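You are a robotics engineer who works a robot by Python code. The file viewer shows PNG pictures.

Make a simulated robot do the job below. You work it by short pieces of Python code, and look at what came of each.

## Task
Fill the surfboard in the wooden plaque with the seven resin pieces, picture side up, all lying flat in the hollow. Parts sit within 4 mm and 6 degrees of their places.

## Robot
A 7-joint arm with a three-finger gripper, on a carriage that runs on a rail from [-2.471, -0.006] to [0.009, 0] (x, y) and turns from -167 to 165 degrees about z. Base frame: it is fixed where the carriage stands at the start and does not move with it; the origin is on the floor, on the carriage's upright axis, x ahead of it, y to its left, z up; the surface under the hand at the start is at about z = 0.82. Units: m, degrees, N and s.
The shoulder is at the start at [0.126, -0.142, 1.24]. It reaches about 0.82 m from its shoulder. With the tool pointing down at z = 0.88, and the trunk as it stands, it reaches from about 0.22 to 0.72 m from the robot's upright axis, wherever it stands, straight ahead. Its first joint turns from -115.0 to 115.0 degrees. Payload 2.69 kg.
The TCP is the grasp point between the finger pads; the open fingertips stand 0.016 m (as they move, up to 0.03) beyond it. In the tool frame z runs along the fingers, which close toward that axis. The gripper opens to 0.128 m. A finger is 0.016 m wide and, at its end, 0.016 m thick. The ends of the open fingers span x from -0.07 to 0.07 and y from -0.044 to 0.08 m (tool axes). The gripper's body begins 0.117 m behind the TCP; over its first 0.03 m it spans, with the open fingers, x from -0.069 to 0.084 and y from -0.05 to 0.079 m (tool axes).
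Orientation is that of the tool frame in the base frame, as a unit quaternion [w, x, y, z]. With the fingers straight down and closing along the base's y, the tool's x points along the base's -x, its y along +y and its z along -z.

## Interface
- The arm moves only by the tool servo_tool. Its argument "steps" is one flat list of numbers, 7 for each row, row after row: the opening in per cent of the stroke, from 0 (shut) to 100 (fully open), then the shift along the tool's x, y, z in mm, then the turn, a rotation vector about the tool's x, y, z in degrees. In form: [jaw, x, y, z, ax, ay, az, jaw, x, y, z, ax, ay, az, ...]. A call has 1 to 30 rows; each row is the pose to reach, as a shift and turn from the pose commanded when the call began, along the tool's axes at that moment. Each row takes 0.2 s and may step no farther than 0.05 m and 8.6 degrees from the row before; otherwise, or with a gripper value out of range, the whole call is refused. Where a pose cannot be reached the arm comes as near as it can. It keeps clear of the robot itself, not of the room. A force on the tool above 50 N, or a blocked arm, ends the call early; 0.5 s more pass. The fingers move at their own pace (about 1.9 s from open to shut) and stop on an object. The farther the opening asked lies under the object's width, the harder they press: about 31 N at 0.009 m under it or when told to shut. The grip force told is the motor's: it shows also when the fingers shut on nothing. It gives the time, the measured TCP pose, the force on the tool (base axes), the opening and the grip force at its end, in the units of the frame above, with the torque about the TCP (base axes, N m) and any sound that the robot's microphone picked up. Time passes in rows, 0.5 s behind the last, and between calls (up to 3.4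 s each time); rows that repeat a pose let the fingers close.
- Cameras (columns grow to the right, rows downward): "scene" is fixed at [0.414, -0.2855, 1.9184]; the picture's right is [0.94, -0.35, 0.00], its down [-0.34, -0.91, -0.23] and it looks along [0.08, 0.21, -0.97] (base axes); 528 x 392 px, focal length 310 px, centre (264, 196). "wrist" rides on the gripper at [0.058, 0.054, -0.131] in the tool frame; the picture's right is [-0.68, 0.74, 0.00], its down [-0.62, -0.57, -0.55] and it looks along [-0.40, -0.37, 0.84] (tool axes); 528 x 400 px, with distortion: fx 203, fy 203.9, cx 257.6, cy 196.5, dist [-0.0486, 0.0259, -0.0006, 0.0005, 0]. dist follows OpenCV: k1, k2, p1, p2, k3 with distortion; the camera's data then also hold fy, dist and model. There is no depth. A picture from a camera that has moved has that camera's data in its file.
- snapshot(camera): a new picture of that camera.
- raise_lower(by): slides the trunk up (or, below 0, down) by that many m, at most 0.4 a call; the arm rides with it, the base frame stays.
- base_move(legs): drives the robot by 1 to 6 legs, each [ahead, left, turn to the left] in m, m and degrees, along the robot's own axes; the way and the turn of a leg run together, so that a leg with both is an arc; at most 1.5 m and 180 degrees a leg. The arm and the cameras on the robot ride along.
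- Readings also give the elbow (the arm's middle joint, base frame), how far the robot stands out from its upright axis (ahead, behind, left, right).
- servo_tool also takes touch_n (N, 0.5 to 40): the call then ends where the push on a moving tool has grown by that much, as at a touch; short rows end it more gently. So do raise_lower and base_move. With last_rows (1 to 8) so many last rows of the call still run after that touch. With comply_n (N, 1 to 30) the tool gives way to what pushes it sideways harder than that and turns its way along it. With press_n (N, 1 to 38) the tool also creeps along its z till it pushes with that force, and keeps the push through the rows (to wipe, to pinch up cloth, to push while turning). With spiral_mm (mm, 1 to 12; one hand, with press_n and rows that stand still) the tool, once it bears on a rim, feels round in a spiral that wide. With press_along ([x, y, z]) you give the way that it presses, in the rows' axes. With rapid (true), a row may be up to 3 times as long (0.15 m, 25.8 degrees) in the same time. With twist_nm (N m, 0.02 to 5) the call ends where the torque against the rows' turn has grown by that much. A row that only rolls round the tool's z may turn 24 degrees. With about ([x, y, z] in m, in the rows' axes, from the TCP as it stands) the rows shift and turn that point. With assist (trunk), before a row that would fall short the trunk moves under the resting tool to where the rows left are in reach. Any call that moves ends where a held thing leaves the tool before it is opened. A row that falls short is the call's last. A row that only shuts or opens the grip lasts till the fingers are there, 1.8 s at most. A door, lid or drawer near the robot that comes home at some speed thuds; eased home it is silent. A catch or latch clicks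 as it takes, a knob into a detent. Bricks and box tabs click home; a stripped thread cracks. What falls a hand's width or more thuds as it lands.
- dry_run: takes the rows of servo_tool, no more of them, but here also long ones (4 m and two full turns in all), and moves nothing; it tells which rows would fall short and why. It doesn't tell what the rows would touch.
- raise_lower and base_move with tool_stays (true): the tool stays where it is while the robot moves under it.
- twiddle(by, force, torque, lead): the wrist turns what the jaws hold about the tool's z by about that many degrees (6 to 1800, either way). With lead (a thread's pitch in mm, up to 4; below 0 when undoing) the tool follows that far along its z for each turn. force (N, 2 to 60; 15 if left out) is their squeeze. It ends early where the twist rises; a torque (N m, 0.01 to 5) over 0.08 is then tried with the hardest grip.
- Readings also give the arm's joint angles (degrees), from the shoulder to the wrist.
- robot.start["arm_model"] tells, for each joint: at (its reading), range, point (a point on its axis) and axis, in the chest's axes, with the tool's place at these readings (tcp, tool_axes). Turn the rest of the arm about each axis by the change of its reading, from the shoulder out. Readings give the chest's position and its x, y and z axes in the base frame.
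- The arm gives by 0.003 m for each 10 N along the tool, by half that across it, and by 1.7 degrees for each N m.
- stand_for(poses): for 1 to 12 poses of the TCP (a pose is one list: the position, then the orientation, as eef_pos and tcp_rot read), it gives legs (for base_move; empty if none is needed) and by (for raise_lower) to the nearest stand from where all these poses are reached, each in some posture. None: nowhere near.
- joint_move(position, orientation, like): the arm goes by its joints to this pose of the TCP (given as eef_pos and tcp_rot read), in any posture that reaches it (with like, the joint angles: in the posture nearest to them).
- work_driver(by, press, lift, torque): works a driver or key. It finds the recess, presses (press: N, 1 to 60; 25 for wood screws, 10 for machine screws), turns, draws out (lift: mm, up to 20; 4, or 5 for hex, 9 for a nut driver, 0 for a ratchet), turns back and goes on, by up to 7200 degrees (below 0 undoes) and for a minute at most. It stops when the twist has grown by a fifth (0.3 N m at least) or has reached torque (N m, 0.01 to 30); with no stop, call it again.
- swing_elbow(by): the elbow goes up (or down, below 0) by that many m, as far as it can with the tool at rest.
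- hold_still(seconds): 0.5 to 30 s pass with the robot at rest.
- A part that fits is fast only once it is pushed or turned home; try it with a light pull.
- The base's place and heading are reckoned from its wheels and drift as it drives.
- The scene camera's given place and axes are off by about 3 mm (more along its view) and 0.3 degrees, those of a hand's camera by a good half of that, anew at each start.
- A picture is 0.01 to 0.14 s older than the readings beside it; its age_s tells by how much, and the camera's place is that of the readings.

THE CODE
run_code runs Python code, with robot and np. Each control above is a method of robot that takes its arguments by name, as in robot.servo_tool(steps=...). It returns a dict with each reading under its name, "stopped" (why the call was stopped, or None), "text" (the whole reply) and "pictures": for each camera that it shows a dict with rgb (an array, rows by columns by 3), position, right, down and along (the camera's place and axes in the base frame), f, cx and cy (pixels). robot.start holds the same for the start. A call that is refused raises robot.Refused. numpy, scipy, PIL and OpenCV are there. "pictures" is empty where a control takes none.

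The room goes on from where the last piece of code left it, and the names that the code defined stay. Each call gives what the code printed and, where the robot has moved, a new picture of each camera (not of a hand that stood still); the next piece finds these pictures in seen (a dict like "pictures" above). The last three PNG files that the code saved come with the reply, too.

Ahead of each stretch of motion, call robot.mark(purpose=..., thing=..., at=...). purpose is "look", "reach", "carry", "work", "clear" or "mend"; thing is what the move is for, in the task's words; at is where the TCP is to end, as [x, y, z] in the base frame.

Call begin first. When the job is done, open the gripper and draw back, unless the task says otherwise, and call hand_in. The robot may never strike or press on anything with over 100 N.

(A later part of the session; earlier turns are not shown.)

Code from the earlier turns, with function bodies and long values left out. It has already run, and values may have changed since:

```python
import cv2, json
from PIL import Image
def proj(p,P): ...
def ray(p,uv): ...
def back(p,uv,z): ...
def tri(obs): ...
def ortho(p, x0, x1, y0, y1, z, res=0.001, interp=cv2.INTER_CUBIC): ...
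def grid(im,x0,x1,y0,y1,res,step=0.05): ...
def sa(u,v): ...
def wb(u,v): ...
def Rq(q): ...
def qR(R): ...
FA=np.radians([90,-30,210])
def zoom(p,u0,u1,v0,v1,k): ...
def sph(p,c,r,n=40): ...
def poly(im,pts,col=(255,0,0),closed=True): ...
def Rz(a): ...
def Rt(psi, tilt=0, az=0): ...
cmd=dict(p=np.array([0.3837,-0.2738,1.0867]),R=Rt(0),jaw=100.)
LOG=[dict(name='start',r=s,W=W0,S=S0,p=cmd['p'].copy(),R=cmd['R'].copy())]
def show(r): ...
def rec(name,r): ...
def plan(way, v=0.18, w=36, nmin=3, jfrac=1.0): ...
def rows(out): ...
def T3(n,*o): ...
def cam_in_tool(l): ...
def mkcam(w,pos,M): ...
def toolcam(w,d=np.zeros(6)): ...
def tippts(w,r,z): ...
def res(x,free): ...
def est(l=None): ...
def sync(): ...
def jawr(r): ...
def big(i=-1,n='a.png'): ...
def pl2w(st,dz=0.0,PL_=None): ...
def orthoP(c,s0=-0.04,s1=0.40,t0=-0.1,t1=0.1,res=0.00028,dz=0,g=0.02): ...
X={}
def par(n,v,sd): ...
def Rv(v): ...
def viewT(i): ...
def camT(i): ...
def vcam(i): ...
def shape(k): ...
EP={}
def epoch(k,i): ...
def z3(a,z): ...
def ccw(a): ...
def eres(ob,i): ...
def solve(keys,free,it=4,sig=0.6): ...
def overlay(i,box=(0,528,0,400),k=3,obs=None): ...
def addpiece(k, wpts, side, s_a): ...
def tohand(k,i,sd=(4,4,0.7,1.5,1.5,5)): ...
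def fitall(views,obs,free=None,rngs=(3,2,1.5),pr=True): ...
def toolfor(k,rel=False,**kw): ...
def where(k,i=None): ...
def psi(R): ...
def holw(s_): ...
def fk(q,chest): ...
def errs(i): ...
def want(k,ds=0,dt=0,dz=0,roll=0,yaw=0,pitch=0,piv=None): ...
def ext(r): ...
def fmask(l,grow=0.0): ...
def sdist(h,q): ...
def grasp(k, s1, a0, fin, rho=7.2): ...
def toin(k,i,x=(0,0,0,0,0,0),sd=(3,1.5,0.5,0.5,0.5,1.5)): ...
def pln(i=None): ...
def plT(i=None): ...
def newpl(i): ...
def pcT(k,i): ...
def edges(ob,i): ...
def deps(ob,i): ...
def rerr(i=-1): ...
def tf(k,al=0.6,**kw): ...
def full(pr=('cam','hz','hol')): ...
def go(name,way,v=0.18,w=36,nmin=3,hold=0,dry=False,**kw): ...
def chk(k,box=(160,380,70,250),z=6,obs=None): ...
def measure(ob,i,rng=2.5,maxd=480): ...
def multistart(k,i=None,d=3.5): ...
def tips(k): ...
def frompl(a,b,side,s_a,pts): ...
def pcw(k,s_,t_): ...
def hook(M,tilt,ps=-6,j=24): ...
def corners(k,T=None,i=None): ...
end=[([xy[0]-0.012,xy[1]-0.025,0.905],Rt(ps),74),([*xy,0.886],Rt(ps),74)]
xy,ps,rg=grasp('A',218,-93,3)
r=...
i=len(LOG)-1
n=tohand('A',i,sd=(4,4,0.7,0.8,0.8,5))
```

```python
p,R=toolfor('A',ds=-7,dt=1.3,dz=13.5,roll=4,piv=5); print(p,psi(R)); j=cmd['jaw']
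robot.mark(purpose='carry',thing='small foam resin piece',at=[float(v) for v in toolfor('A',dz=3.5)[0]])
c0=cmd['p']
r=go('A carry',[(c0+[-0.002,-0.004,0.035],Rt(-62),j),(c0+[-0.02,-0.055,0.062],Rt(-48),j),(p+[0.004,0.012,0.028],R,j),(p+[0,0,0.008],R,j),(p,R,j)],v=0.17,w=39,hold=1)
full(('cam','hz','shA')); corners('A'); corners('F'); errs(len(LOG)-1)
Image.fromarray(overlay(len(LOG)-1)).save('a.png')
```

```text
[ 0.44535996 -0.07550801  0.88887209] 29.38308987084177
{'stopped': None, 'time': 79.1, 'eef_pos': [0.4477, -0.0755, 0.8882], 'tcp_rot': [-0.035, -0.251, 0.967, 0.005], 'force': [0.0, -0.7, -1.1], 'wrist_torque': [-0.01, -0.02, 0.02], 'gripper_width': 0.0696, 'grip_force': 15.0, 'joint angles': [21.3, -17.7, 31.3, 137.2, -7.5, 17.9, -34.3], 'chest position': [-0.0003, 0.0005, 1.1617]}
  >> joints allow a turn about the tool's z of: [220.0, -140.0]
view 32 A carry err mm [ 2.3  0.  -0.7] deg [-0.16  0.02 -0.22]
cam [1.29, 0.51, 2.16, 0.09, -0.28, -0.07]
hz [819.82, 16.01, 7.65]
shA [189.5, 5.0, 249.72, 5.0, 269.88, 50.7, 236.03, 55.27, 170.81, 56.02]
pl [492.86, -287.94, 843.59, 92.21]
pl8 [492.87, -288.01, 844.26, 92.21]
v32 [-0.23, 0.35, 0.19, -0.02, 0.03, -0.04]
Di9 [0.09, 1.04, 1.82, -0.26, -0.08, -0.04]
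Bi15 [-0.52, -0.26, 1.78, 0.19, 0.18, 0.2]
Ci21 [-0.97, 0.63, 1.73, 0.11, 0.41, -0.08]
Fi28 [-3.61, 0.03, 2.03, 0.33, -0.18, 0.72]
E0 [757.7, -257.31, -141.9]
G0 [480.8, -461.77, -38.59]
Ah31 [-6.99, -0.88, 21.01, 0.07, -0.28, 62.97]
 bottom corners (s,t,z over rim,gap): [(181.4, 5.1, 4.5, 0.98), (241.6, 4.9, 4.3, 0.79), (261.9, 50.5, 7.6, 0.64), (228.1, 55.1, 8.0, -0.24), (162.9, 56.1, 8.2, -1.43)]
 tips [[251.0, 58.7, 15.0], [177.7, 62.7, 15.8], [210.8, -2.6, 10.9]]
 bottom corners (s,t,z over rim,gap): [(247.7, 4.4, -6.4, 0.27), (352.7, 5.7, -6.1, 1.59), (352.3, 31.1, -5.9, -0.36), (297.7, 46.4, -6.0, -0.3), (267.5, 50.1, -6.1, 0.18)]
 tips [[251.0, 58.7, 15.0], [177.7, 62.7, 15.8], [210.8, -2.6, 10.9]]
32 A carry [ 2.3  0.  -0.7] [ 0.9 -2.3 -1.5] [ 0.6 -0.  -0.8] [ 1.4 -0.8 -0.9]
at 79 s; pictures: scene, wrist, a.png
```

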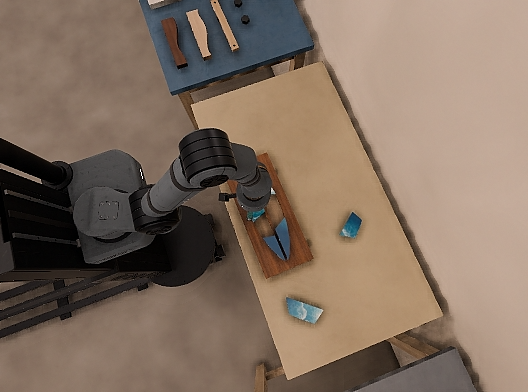

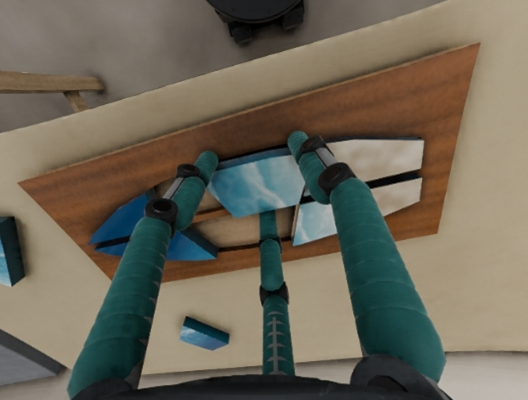

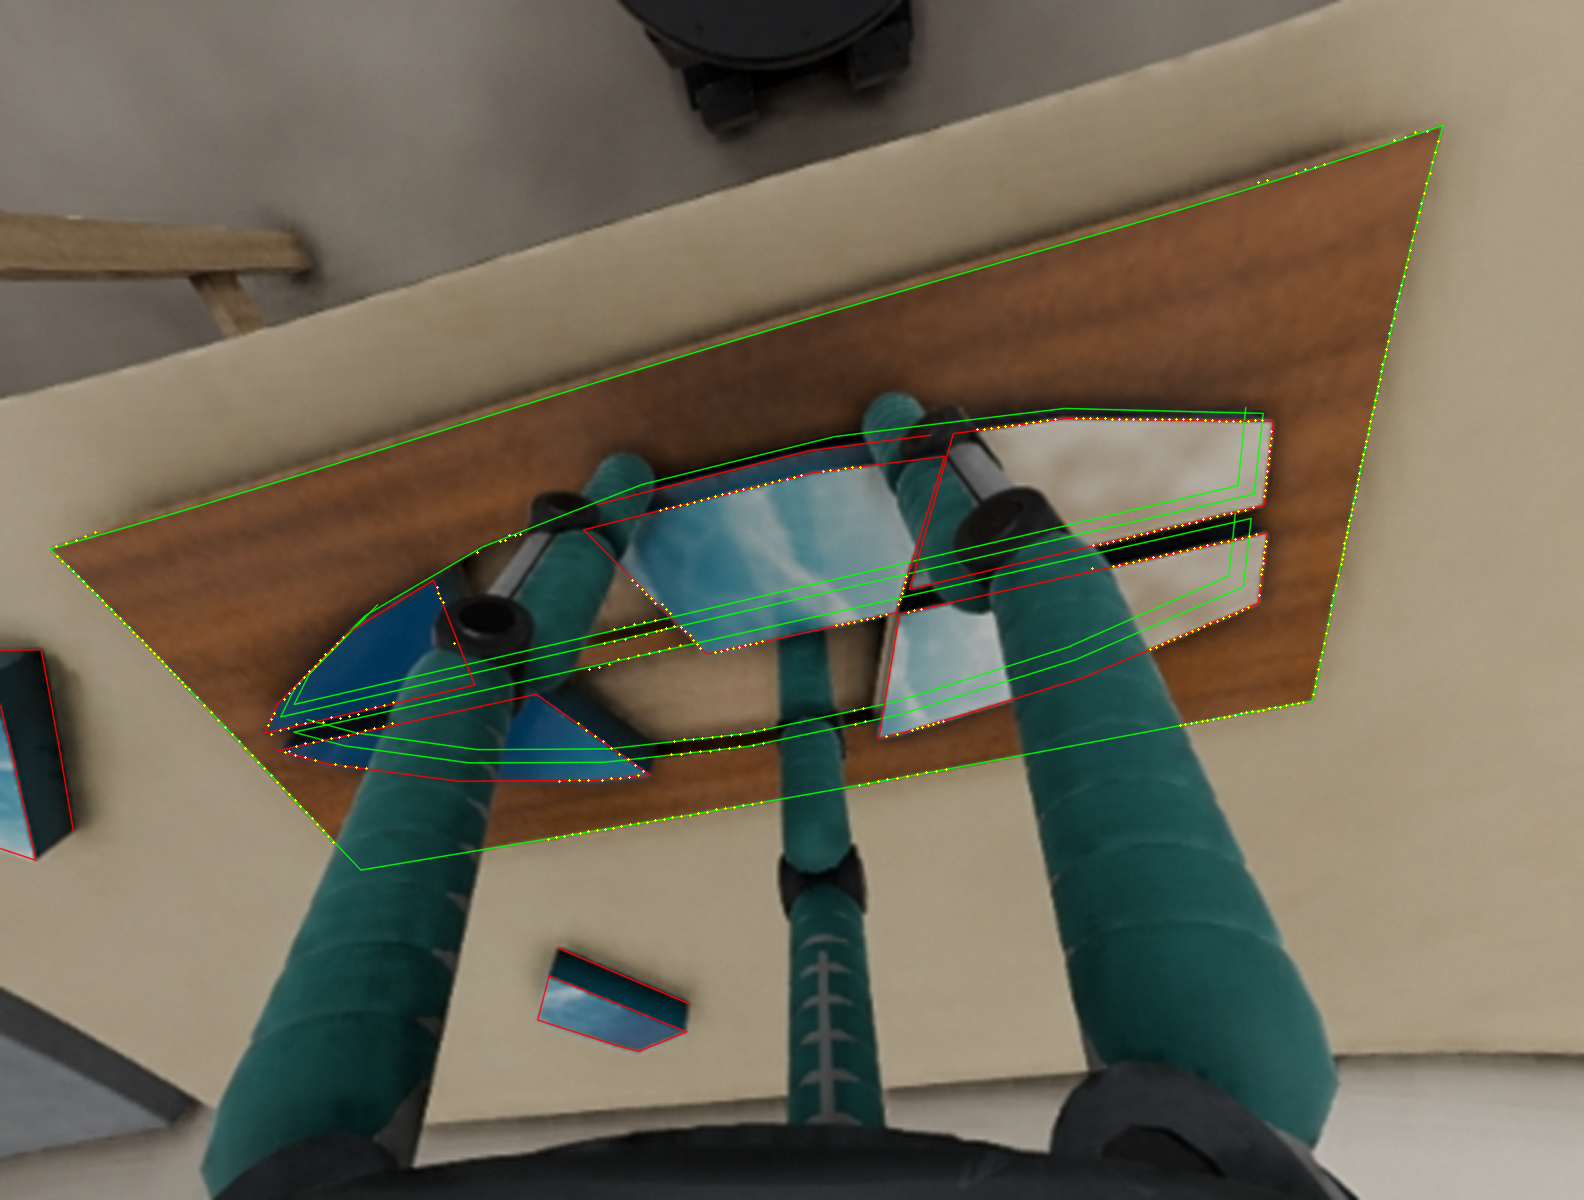

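```python
al=0.4
way=[tf('A',al,ds=-6,dt=1.2,dz=8.5,roll=4,piv=5),tf('A',al,ds=-3.5,dt=1.0,dz=6.5,roll=4,piv=5),tf('A',al,ds=0.5,dt=0.2,dz=6.4,roll=4,piv=5),tf('A',al,ds=0.6,dt=-0.9,dz=6.3,roll=4,piv=5),tf('A',al,ds=0.5,dt=-0.9,dz=5.2,roll=0,piv=5),tf('A',al,ds=0.5,dt=-0.7,dz=3.2,piv=5)]
r=go('A in',way,v=0.008,w=7,touch_n=8); i=len(LOG)-1
nF=toin('F',i,(-1,-0.4,1.9,0,0,0),sd=(3,1.5,0.4,0.4,0.4,1.5))
fitall([i],['P','A','B','C','D','F'],free=['v%d'%i,nF,n]); corners('A'); corners('F'); errs(i)
Image.fromarray(overlay(i,(170,440,110,260),6)).save('a.png')
im=zoom(LOG[i]['W'],170,440,110,260,6)[0]; Image.fromarray((255*(im/255.)**0.6).astype(np.uint8)).save('b.png')
```

```text
{'stopped': None, 'time': 82.3, 'eef_pos': [0.4445, -0.0682, 0.8762], 'tcp_rot': [0.001, -0.254, 0.967, -0.002], 'force': [-0.3, -0.4, -0.7], 'wrist_torque': [0.0, 0.03, 0.02], 'gripper_width': 0.0696, 'grip_force': 14.2, 'joint angles': [21.1, -18.7, 32.4, 143.0, -4.4, 5.3, -30.1], 'chest position': [-0.0001, 0.0005, 1.1617]}
  >> joints allow a turn about the tool's z of: [230.0, -150.0]
view 33 A in err mm [ 1.1 -0.7 -0.5] deg [-0.09 -0.04  0.02]
rms px 0.1
v33 [-0.03, -0.3, 0.5, 0.01, 0.1, -0.05] +- 
Fi33 [-1.2, -0.93, 1.81, -0.11, 0.29, 0.26] +- [0.3, 0.21, 0.33, 0.31, 0.3, 0.26]
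Ah31 [-6.91, -1.03, 21.09, -0.19, -0.2, 62.83] +- [0.26, 0.46, 0.61, 0.46, 0.72, 0.49]
 bottom corners (s,t,z over rim,gap): [(189.7, 4.0, -5.2, -0.11), (249.9, 4.1, -5.3, -0.03), (270.0, 49.9, -5.6, 0.12), (236.2, 54.4, -5.5, 0.29), (170.9, 55.0, -5.4, 0.43)]
 tips [[259.1, 59.2, 1.4], [185.8, 62.8, 1.8], [219.4, -2.4, 1.7]]
 bottom corners (s,t,z over rim,gap): [(249.8, 3.8, -6.0, -0.36), (354.8, 4.3, -6.5, 0.11), (354.6, 29.6, -6.6, 0.45), (300.1, 45.4, -6.3, 0.4), (269.9, 49.4, -6.2, 0.63)]
 tips [[259.1, 59.2, 1.4], [185.8, 62.8, 1.8], [219.4, -2.4, 1.7]]
33 A in [ 1.1 -0.7 -0.5] [ 1.1  0.  -2.3] [-0.1  0.3 -0.9] [ 1.  -0.6 -0.9]
at 82 s; pictures: scene, wrist, a.png, b.png
```

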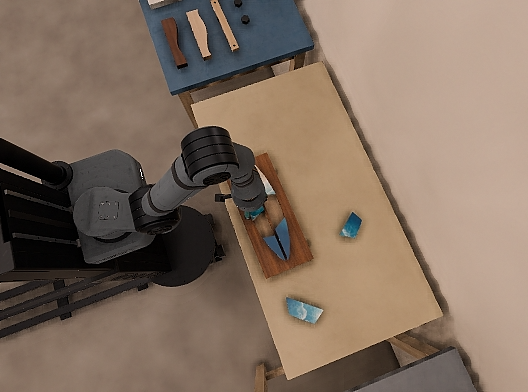

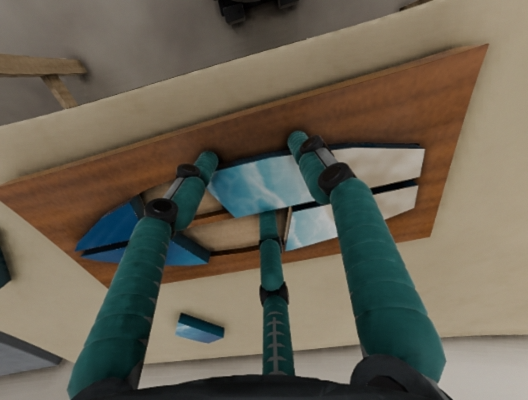

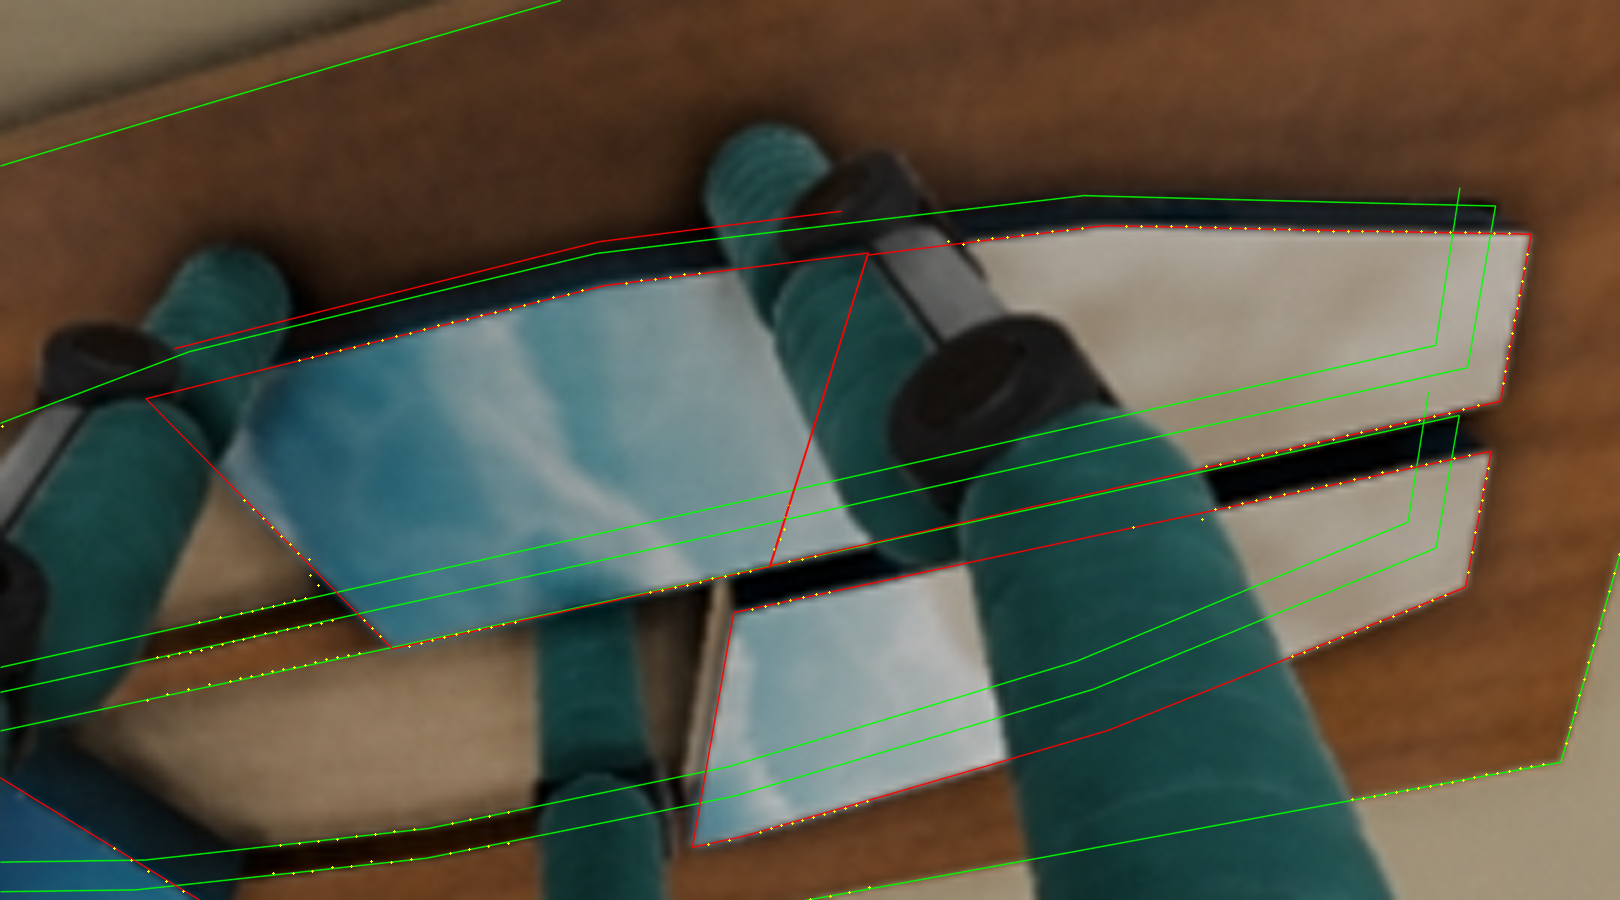

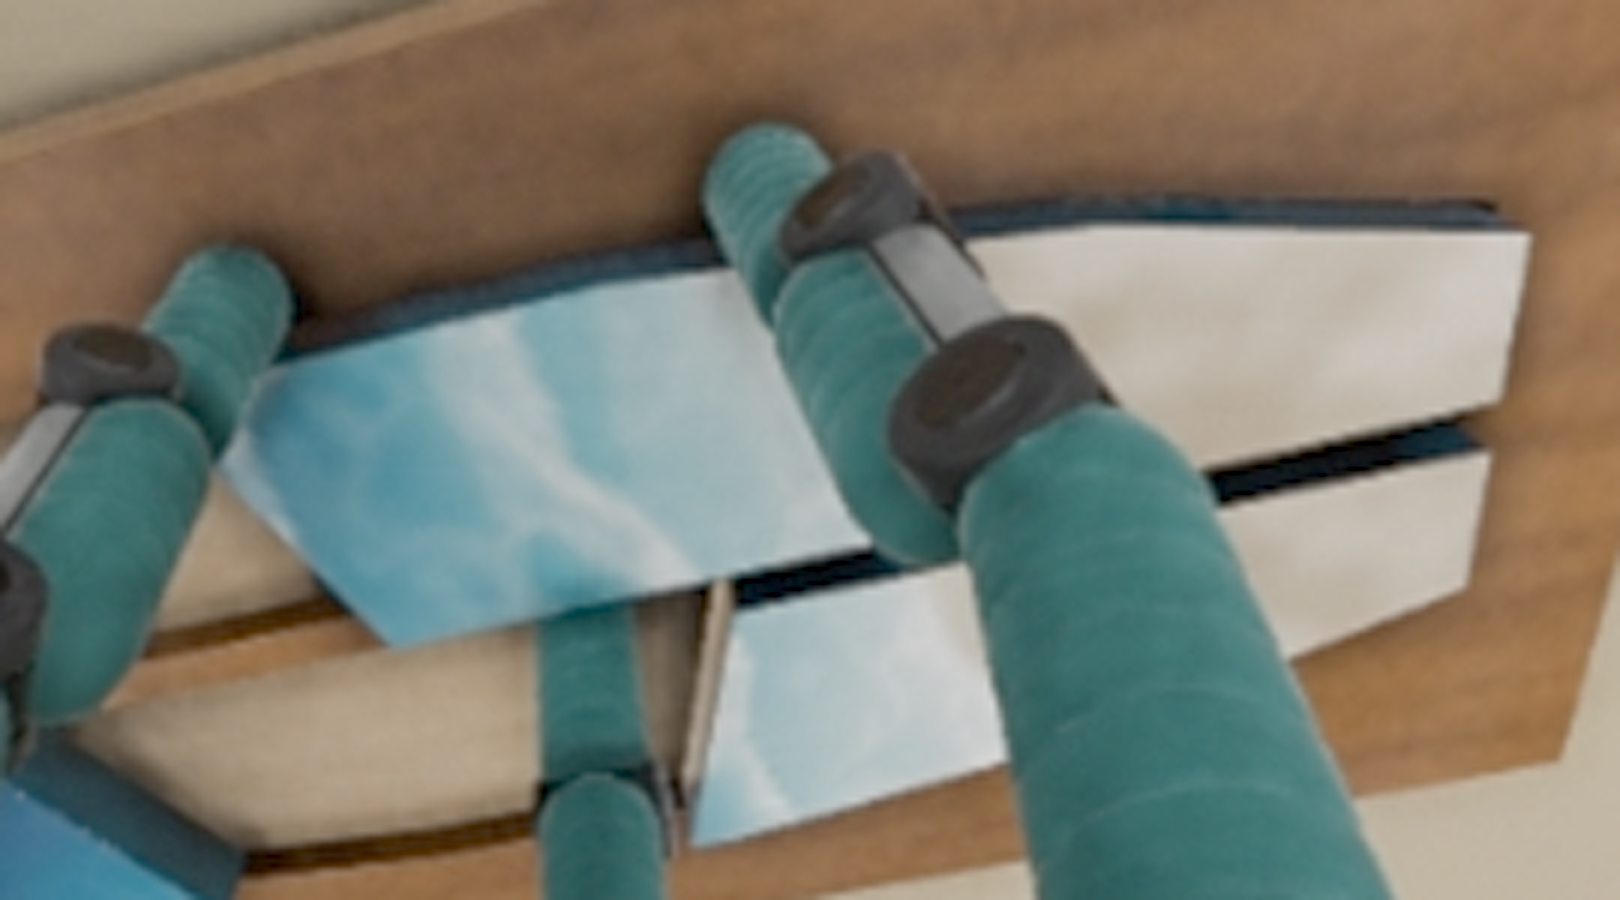

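```python
robot.mark(purpose='clear',thing='small foam resin piece',at=[float(v) for v in cmd['p']+[0,0,0.03]])
r=go('A open',[(cmd['p'],cmd['R'],65)],nmin=1); i=len(LOG)-1; nA=toin('A',i,(0.2,-0.8,1.8,0,0,0),sd=(3,1.5,1,1,1,1.5))
fitall([i],['P','A','B','C','D','F'],free=['v%d'%i,nA])
M_=cv2.moments(shape('E').astype(np.float32)); cE=np.array([M_['m10'],M_['m01']])/M_['m00']; print(cE)
dp=np.array([np.cos(np.radians(148)),np.sin(np.radians(148)),0]); dl=-(pcT('E',i)[1].T@dp)[:2]
q=cE.copy()
while sdist(shape('E'),q)<0: q+=dl*0.05
nrm=np.array([np.cos(np.radians(95.9)),np.sin(np.radians(95.9))]); print(q)
Q0=pcw('E',*(q+nrm*7.2))-dp*0.005
def far(Q,zlow,tilt,ps,r):
    R=Rt(ps,tilt,-21); T_=[R@[r*np.cos(a),r*np.sin(a),ext(r)-0.0076] for a in FA]
    p=Q-T_[1]; p[2]=zlow+0.0076-min(t[2] for t in T_); return (p,R,min(100,jawr(r)))
print(Q0)
for tilt in (4,4.5,5,5.5,6):
    f_=far(Q0,0.823,tilt,129,0.0715); print(tilt,np.round(f_[0],4),end=' ')
    go('t',[(cmd['p']+[0.001,0,0.026],cmd['R'],65),([0.50,-0.10,0.915],Rt(50),100),(f_[0]+[-0.02,0.012,0.045],f_[1],100),(f_[0]+[0,0,0.025],f_[1],100),f_],v=0.17,w=39,dry=True)
```

```text
{'stopped': None, 'time': 83.5, 'eef_pos': [0.4443, -0.0688, 0.8754], 'tcp_rot': [0.0, -0.254, 0.967, -0.002], 'force': [-0.3, -0.7, 0.0], 'wrist_torque': [0.03, -0.01, 0.02], 'gripper_width': 0.0833, 'grip_force': 0.0, 'joint angles': [21.1, -18.7, 32.6, 142.9, -4.4, 5.0, -30.0], 'chest position': [-0.0003, 0.0005, 1.1617]}
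  >> mean force: [0.11, -0.01, -0.14]
  >> joints allow a turn about the tool's z of: [230.0, -150.0]
view 34 A open err mm [ 0.9 -1.3 -1.3] deg [-0.11  0.07  0.02]
rms px 0.114
v34 [0.44, 0.71, -0.26, -0.0, 0.03, -0.02] +- 
Ai34 [0.19, -0.78, 1.88, -0.41, -0.11, 0.19] +- [0.4, 0.33, 0.63, 0.47, 0.76, 0.42]
[139.87509701  27.21171661]
[131.07614319  51.51811313]
[ 0.78087867 -0.27881514  0.83583709]
4 [ 0.7137 -0.253   0.8426] DRY 20 would fall short: row 20 (row 20: joint 7 at its end (1 is at the shoulder); short by 0.004 m and 0.0 degrees; another posture of the arm reaches the last pose; with assist the robot looks for a place from which the rows are in reach)
4.5 [ 0.7136 -0.253   0.8429] DRY 20 every row is in reach
5 [ 0.7136 -0.253   0.8432] DRY 20 every row is in reach
5.5 [ 0.7136 -0.253   0.8435] DRY 20 every row is in reach
6 [ 0.7136 -0.253   0.8438] DRY 20 every row is in reach
at 84 s; pictures: scene, wrist
```

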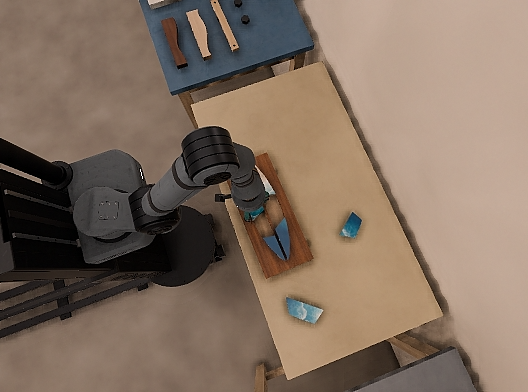

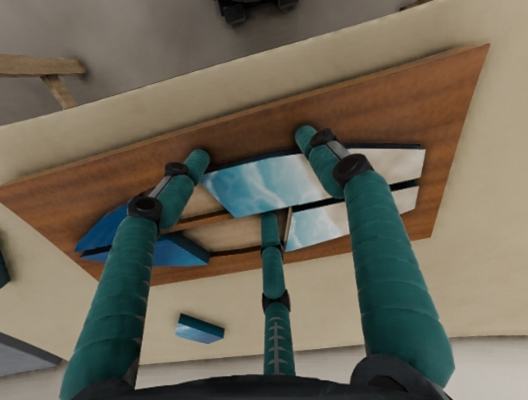

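```python
def far(Q,zlow,tilt,ps,r):
    R=Rt(ps,tilt,ps-150); T_=[R@[r*np.cos(a),r*np.sin(a),ext(r)-0.0076] for a in FA]
    p=Q-T_[1]; p[2]=zlow+0.0076-min(t[2] for t in T_); return (p,R,min(100,jawr(r)))
f_=far(Q0,0.823,5.1,119,0.0715)
robot.mark(purpose='reach',thing='blue middle resin piece',at=[float(v) for v in f_[0]])
r=go('E hover',[(cmd['p']+[0.001,0,0.026],cmd['R'],65),([0.50,-0.10,0.915],Rt(50),100),(f_[0]+[-0.025,0.015,0.048],f_[1],100),(f_[0]+[0,0,0.022],f_[1],100)],v=0.17,w=39,hold=1)
full(('cam','hz','shE')); errs(len(LOG)-1); tips('E')
Image.fromarray(overlay(len(LOG)-1)).save('a.png')
```

```text
{'stopped': None, 'time': 87.5, 'eef_pos': [0.7188, -0.243, 0.864], 'tcp_rot': [0.001, 0.86, -0.508, 0.042], 'force': [0.6, -1.1, -0.6], 'wrist_torque': [0.0, 0.04, -0.01], 'gripper_width': 0.1275, 'grip_force': 0.1, 'joint angles': [22.8, -3.8, 80.1, 26.6, -24.3, 81.1, -160.6], 'chest position': [-0.0003, 0.0005, 1.1617]}
  >> joints allow a turn about the tool's z of: [340.0, -10.0]
view 35 E hover err mm [-0.3 -1.3 -1.2] deg [ 0.09  0.28 -0.14]
cam [1.22, 0.52, 2.12, 0.1, -0.26, -0.07]
hz [819.78, 16.01, 7.65]
shE [93.0, 5.0, 188.54, 5.0, 170.11, 55.42, 115.84, 49.96, 101.78, 46.72]
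pl [492.87, -288.0, 843.6, 92.2]
pl8 [492.89, -288.09, 844.26, 92.21]
v35 [-0.39, 0.64, 0.14, -0.02, -0.11, 0.07]
Di9 [0.13, 1.04, 1.89, -0.34, -0.05, -0.03]
Bi15 [-0.49, -0.19, 1.68, 0.28, 0.07, 0.26]
Ci21 [-0.96, 0.63, 1.87, -0.07, 0.16, -0.08]
Fi33 [-1.08, -1.03, 1.79, -0.15, 0.32, 0.31]
E0 [757.8, -257.46, -141.91]
G0 [480.78, -461.9, -38.6]
Ai34 [0.14, -0.86, 1.77, -0.48, -0.16, 0.2]
35 E hover [-0.3 -1.3 -1.2] [ 1.4 -1.8 -2.3] [-0.4 -1.1 -1.2] [ 0.2 -0.9 -1.6]
tips [[224.5, -13.1, 7.5], [128.9, 64.5, 16.8], [109.1, -57.1, 7.6]]
at 88 s; pictures: scene, wrist, a.png
```

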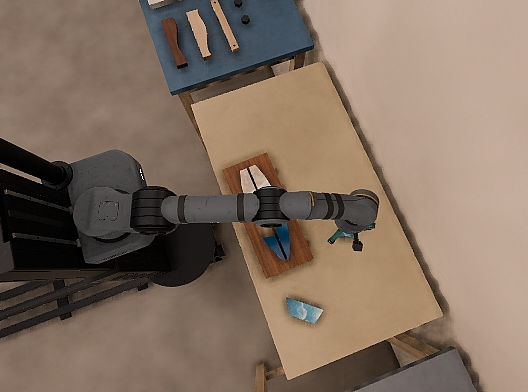

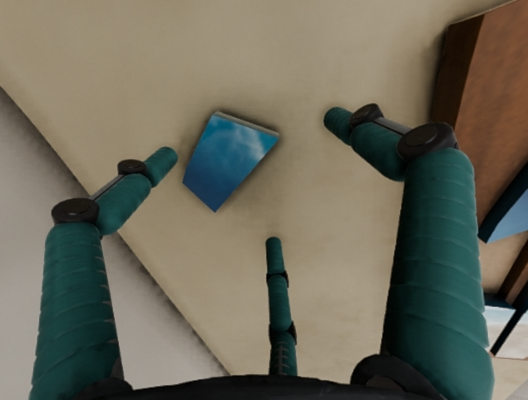

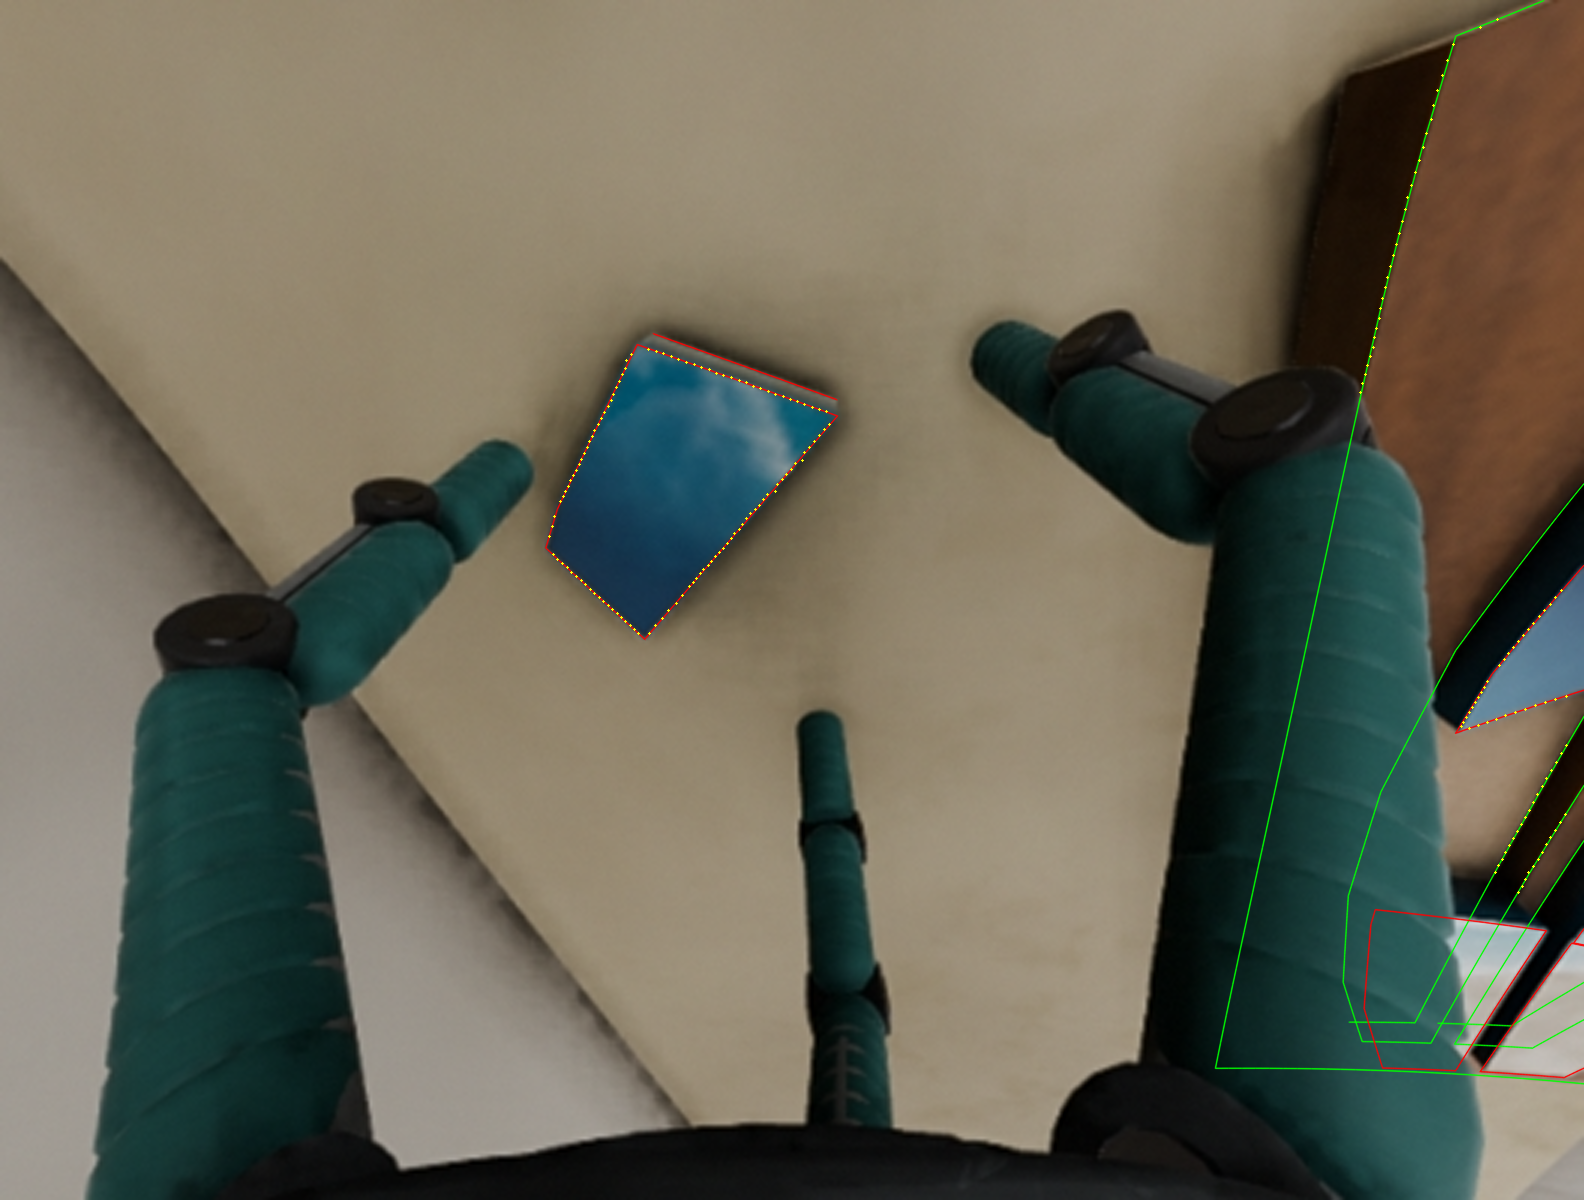

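```python
way=[far(Q0,0.8232,5.1,119,0.0715),far(Q0+dp*0.013,0.8235,2.7,116,0.0715),far(Q0+dp*0.027,0.826,0,112,0.0715),far(Q0+dp*0.038,0.8265,0,108,0.0665),far(Q0+dp*0.050,0.8265,0,103,0.0605),far(Q0+dp*0.062,0.8265,0,99,0.054)]
robot.mark(purpose='work',thing='blue middle resin piece, drawn into reach',at=[float(v) for v in way[-1][0]])
r=go('E drag',way,v=0.03,w=14)
i=len(LOG)-1; EP['E']=EP['E'][:1]+[(i,'table','E1')]; par('E1',X['E0']+np.r_[dp[:2]*56.5,0],[6,6,6])
multistart('E'); fitall([i],['E'],free=['E1']); tips('E'); errs(i)
Image.fromarray(overlay(i)).save('a.png')
```

```text
{'stopped': None, 'time': 90.8, 'eef_pos': [0.6954, -0.2047, 0.8528], 'tcp_rot': [-0.002, 0.762, -0.648, 0.002], 'force': [0.3, -0.1, -0.3], 'wrist_torque': [0.01, 0.0, 0.01], 'gripper_width': 0.0927, 'grip_force': 0.2, 'joint angles': [21.3, -4.4, 73.9, 43.3, -20.5, 73.7, -136.6], 'chest position': [-0.0003, 0.0006, 1.1617]}
  >> joints allow a turn about the tool's z of: [320.0, -30.0]
view 36 E drag err mm [ 1.1 -0.7 -0.8] deg [ 0.03 -0.32  0.24]
rms px 0.238
E1 [712.88, -224.48, -140.96] +- [0.09, 0.08, 0.15]
tips [[180.9, -20.7, -10.2], [134.0, 60.0, -9.8], [87.5, -20.9, -9.8]]
36 E drag [ 1.1 -0.7 -0.8] [ 2.1 -0.5 -0.4] [-0.1 -0.5 -1.4] [ 1.6 -0.6 -0.6]
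at 91 s; pictures: scene, wrist, a.png
```

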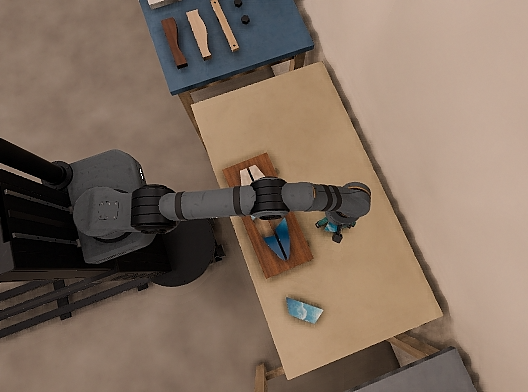

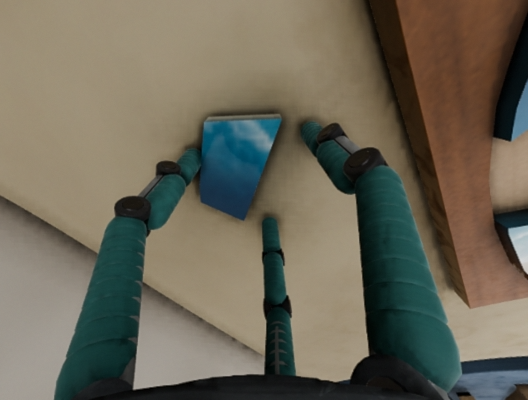

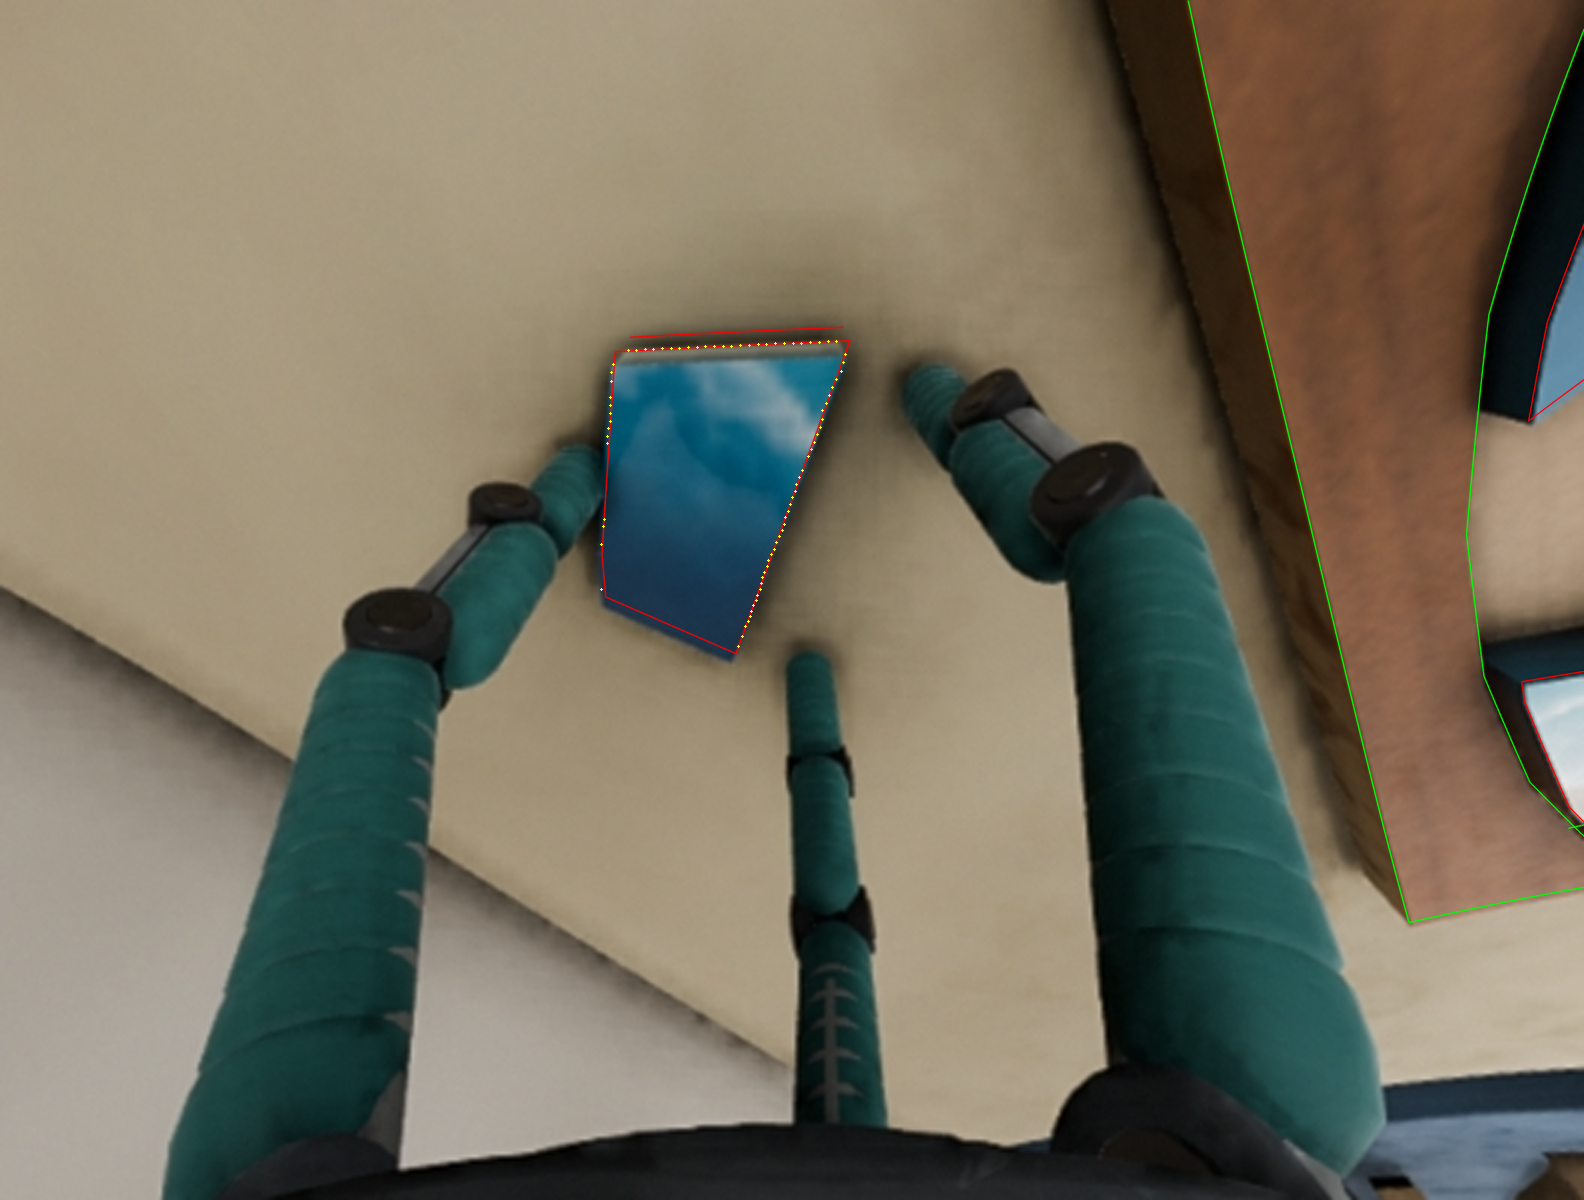

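```python
X['E1'][:2]+=[2.6,2.0]; fitall([i],['P','E','C'],free=['v%d'%i,'E1'],rngs=(1.5,1.5,1.5)); tips('E')
Image.fromarray(overlay(i,(160,380,90,270),4)).save('c.png')
xy,ps,rg=grasp('E',139.5,90,2)
robot.mark(purpose='reach',thing='blue middle resin piece',at=[float(xy[0]),float(xy[1]),0.8585])
r=go('E centre',[([*xy,0.8586],Rt(ps),66)],v=0.03)
tips('E'); errs(len(LOG)-1); print('overlap at grip',835.8-viewT(len(LOG)-1)[0][2]+ext(rg)*1000)
```

```text
rms px 0.18
v36 [-0.86, -0.78, -0.98, -0.03, -0.07, 0.03] +- 
E1 [714.61, -223.25, -141.13] +- [0.19, 0.45, 0.15]
tips [[184.3, -20.6, -11.3], [137.2, 60.0, -10.7], [91.0, -21.1, -10.8]]
E fingers [[139.5, 59.6], [103.8, -2.2], [175.2, -2.2]] r 41.2 a 90.0 xy [ 0.7014 -0.2162] psi 98.9 psi end -27.8 jaw 52.6 1.6601577750376193e-27
{'stopped': None, 'time': 91.7, 'eef_pos': [0.7007, -0.2158, 0.8576], 'tcp_rot': [-0.001, 0.759, -0.652, -0.002], 'force': [0.9, 0.7, 0.7], 'wrist_torque': [-0.01, 0.0, -0.02], 'gripper_width': 0.085, 'grip_force': 0.0, 'joint angles': [20.5, -2.5, 78.9, 30.6, -24.0, 83.7, -141.0], 'chest position': [-0.0002, 0.0005, 1.1617]}
  >> joints allow a turn about the tool's z of: [320.0, -30.0]
view 37 E centre err mm [-0.7  0.4 -1. ] deg [ 0.24  0.1  -0.19]
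tips [[182.9, -7.2, -7.0], [139.8, 68.1, -7.2], [96.2, -6.9, -6.9]]
37 E centre [-0.7  0.4 -1. ] [ 0.1 -0.1 -1.5] [-0.1  1.8 -0.8] [-0.3  0.1 -1.3]
overlap at grip 9.250447098454238
at 92 s; pictures: scene, wrist, c.png
```

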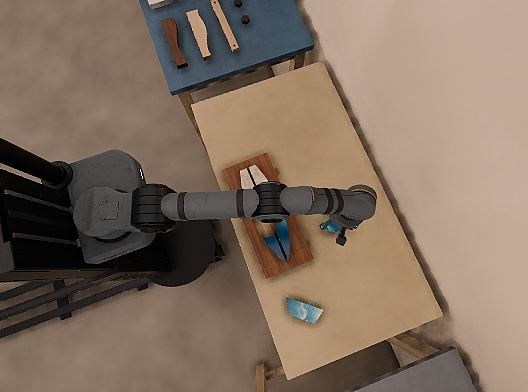

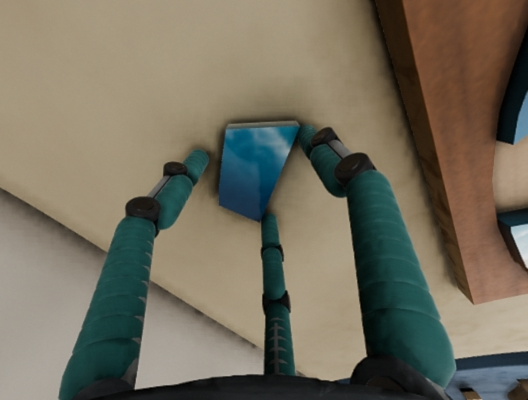

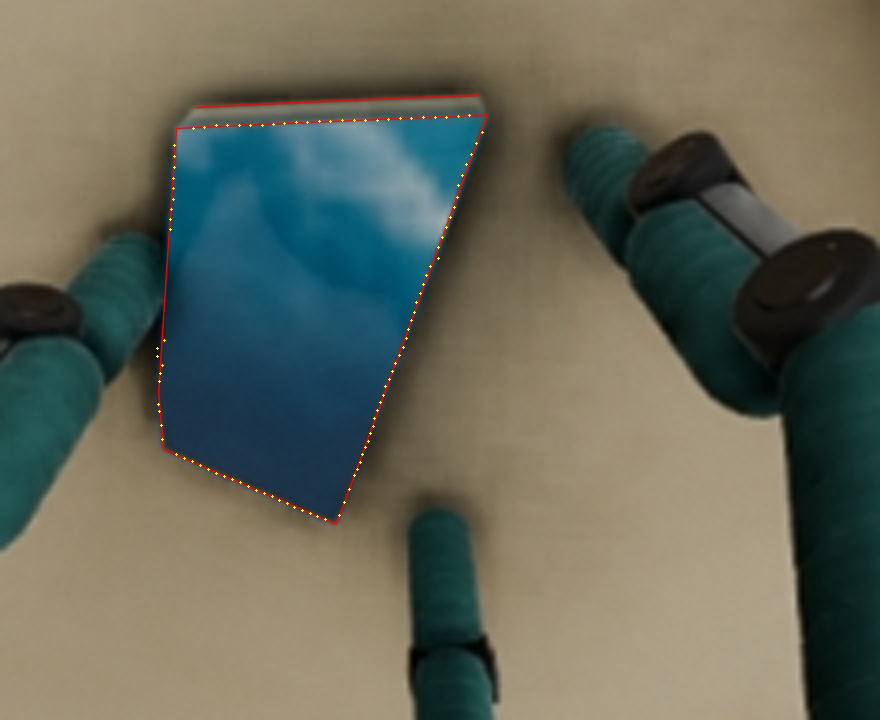

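```python
i=len(LOG)-1; fitall([i],['P','E','C'],free=['v%d'%i]); ov=835.8-viewT(i)[0][2]+ext(rg)*1000; print(ov)
r=go('E grip',[(cmd['p']+[0,0,float(np.clip(ov-8.5,0,1.5))/1000],cmd['R'],jawr(rg)-3.7)],nmin=3,hold=1)
i=len(LOG)-1; fitall([i],['P','C'],free=['v%d'%i]); n=tohand('E',i,sd=(4,4,0.7,0.8,0.8,5)); chk('E',(160,380,90,270),obs=['P','E']); tips('E')
```

```text
rms px 0.169
v37 [0.95, -1.95, 1.07, -0.09, -0.18, 0.11] +- 
8.18190481845324
{'stopped': None, 'time': 93.3, 'eef_pos': [0.7, -0.2153, 0.8576], 'tcp_rot': [-0.001, 0.759, -0.652, 0.0], 'force': [-0.3, 0.1, 0.5], 'wrist_torque': [-0.02, 0.0, -0.01], 'gripper_width': 0.0671, 'grip_force': 14.4, 'joint angles': [20.4, -2.3, 79.4, 29.6, -24.3, 84.4, -141.3], 'chest position': [-0.0003, 0.0005, 1.1617]}
  >> mean force: [-0.27, 0.02, 0.16]
  >> joints allow a turn about the tool's z of: [320.0, -30.0]
view 38 E grip err mm [-1.4  0.9 -1. ] deg [ 0.09 -0.07 -0.19]
rms px 0.183
v38 [0.46, -0.2, -0.51, 0.1, 0.0, 0.05] +- 
rms px 0.158
v38 [0.63, -0.11, -0.2, 0.05, 0.01, 0.08] +- 
Eh38 [9.47, -11.38, 21.28, 0.25, -0.34, 119.67] +- [0.16, 0.15, 0.38, 0.62, 0.35, 0.22]
E at (array([ -77.31, -256.19,  -16.17]), array([3.2000e-01, 8.0000e-02, 1.2626e+02]))
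38 E grip [-1.4  0.9 -1. ] [ 1.1  0.5 -1.6] [-0.1  0.9 -1.3] [ 0.5  0.6 -1.5]
tips [[174.5, -2.1, -9.6], [138.5, 59.4, -9.7], [103.3, -2.5, -9.2]]
at 93 s; pictures: scene, wrist, a.png, b.png
```

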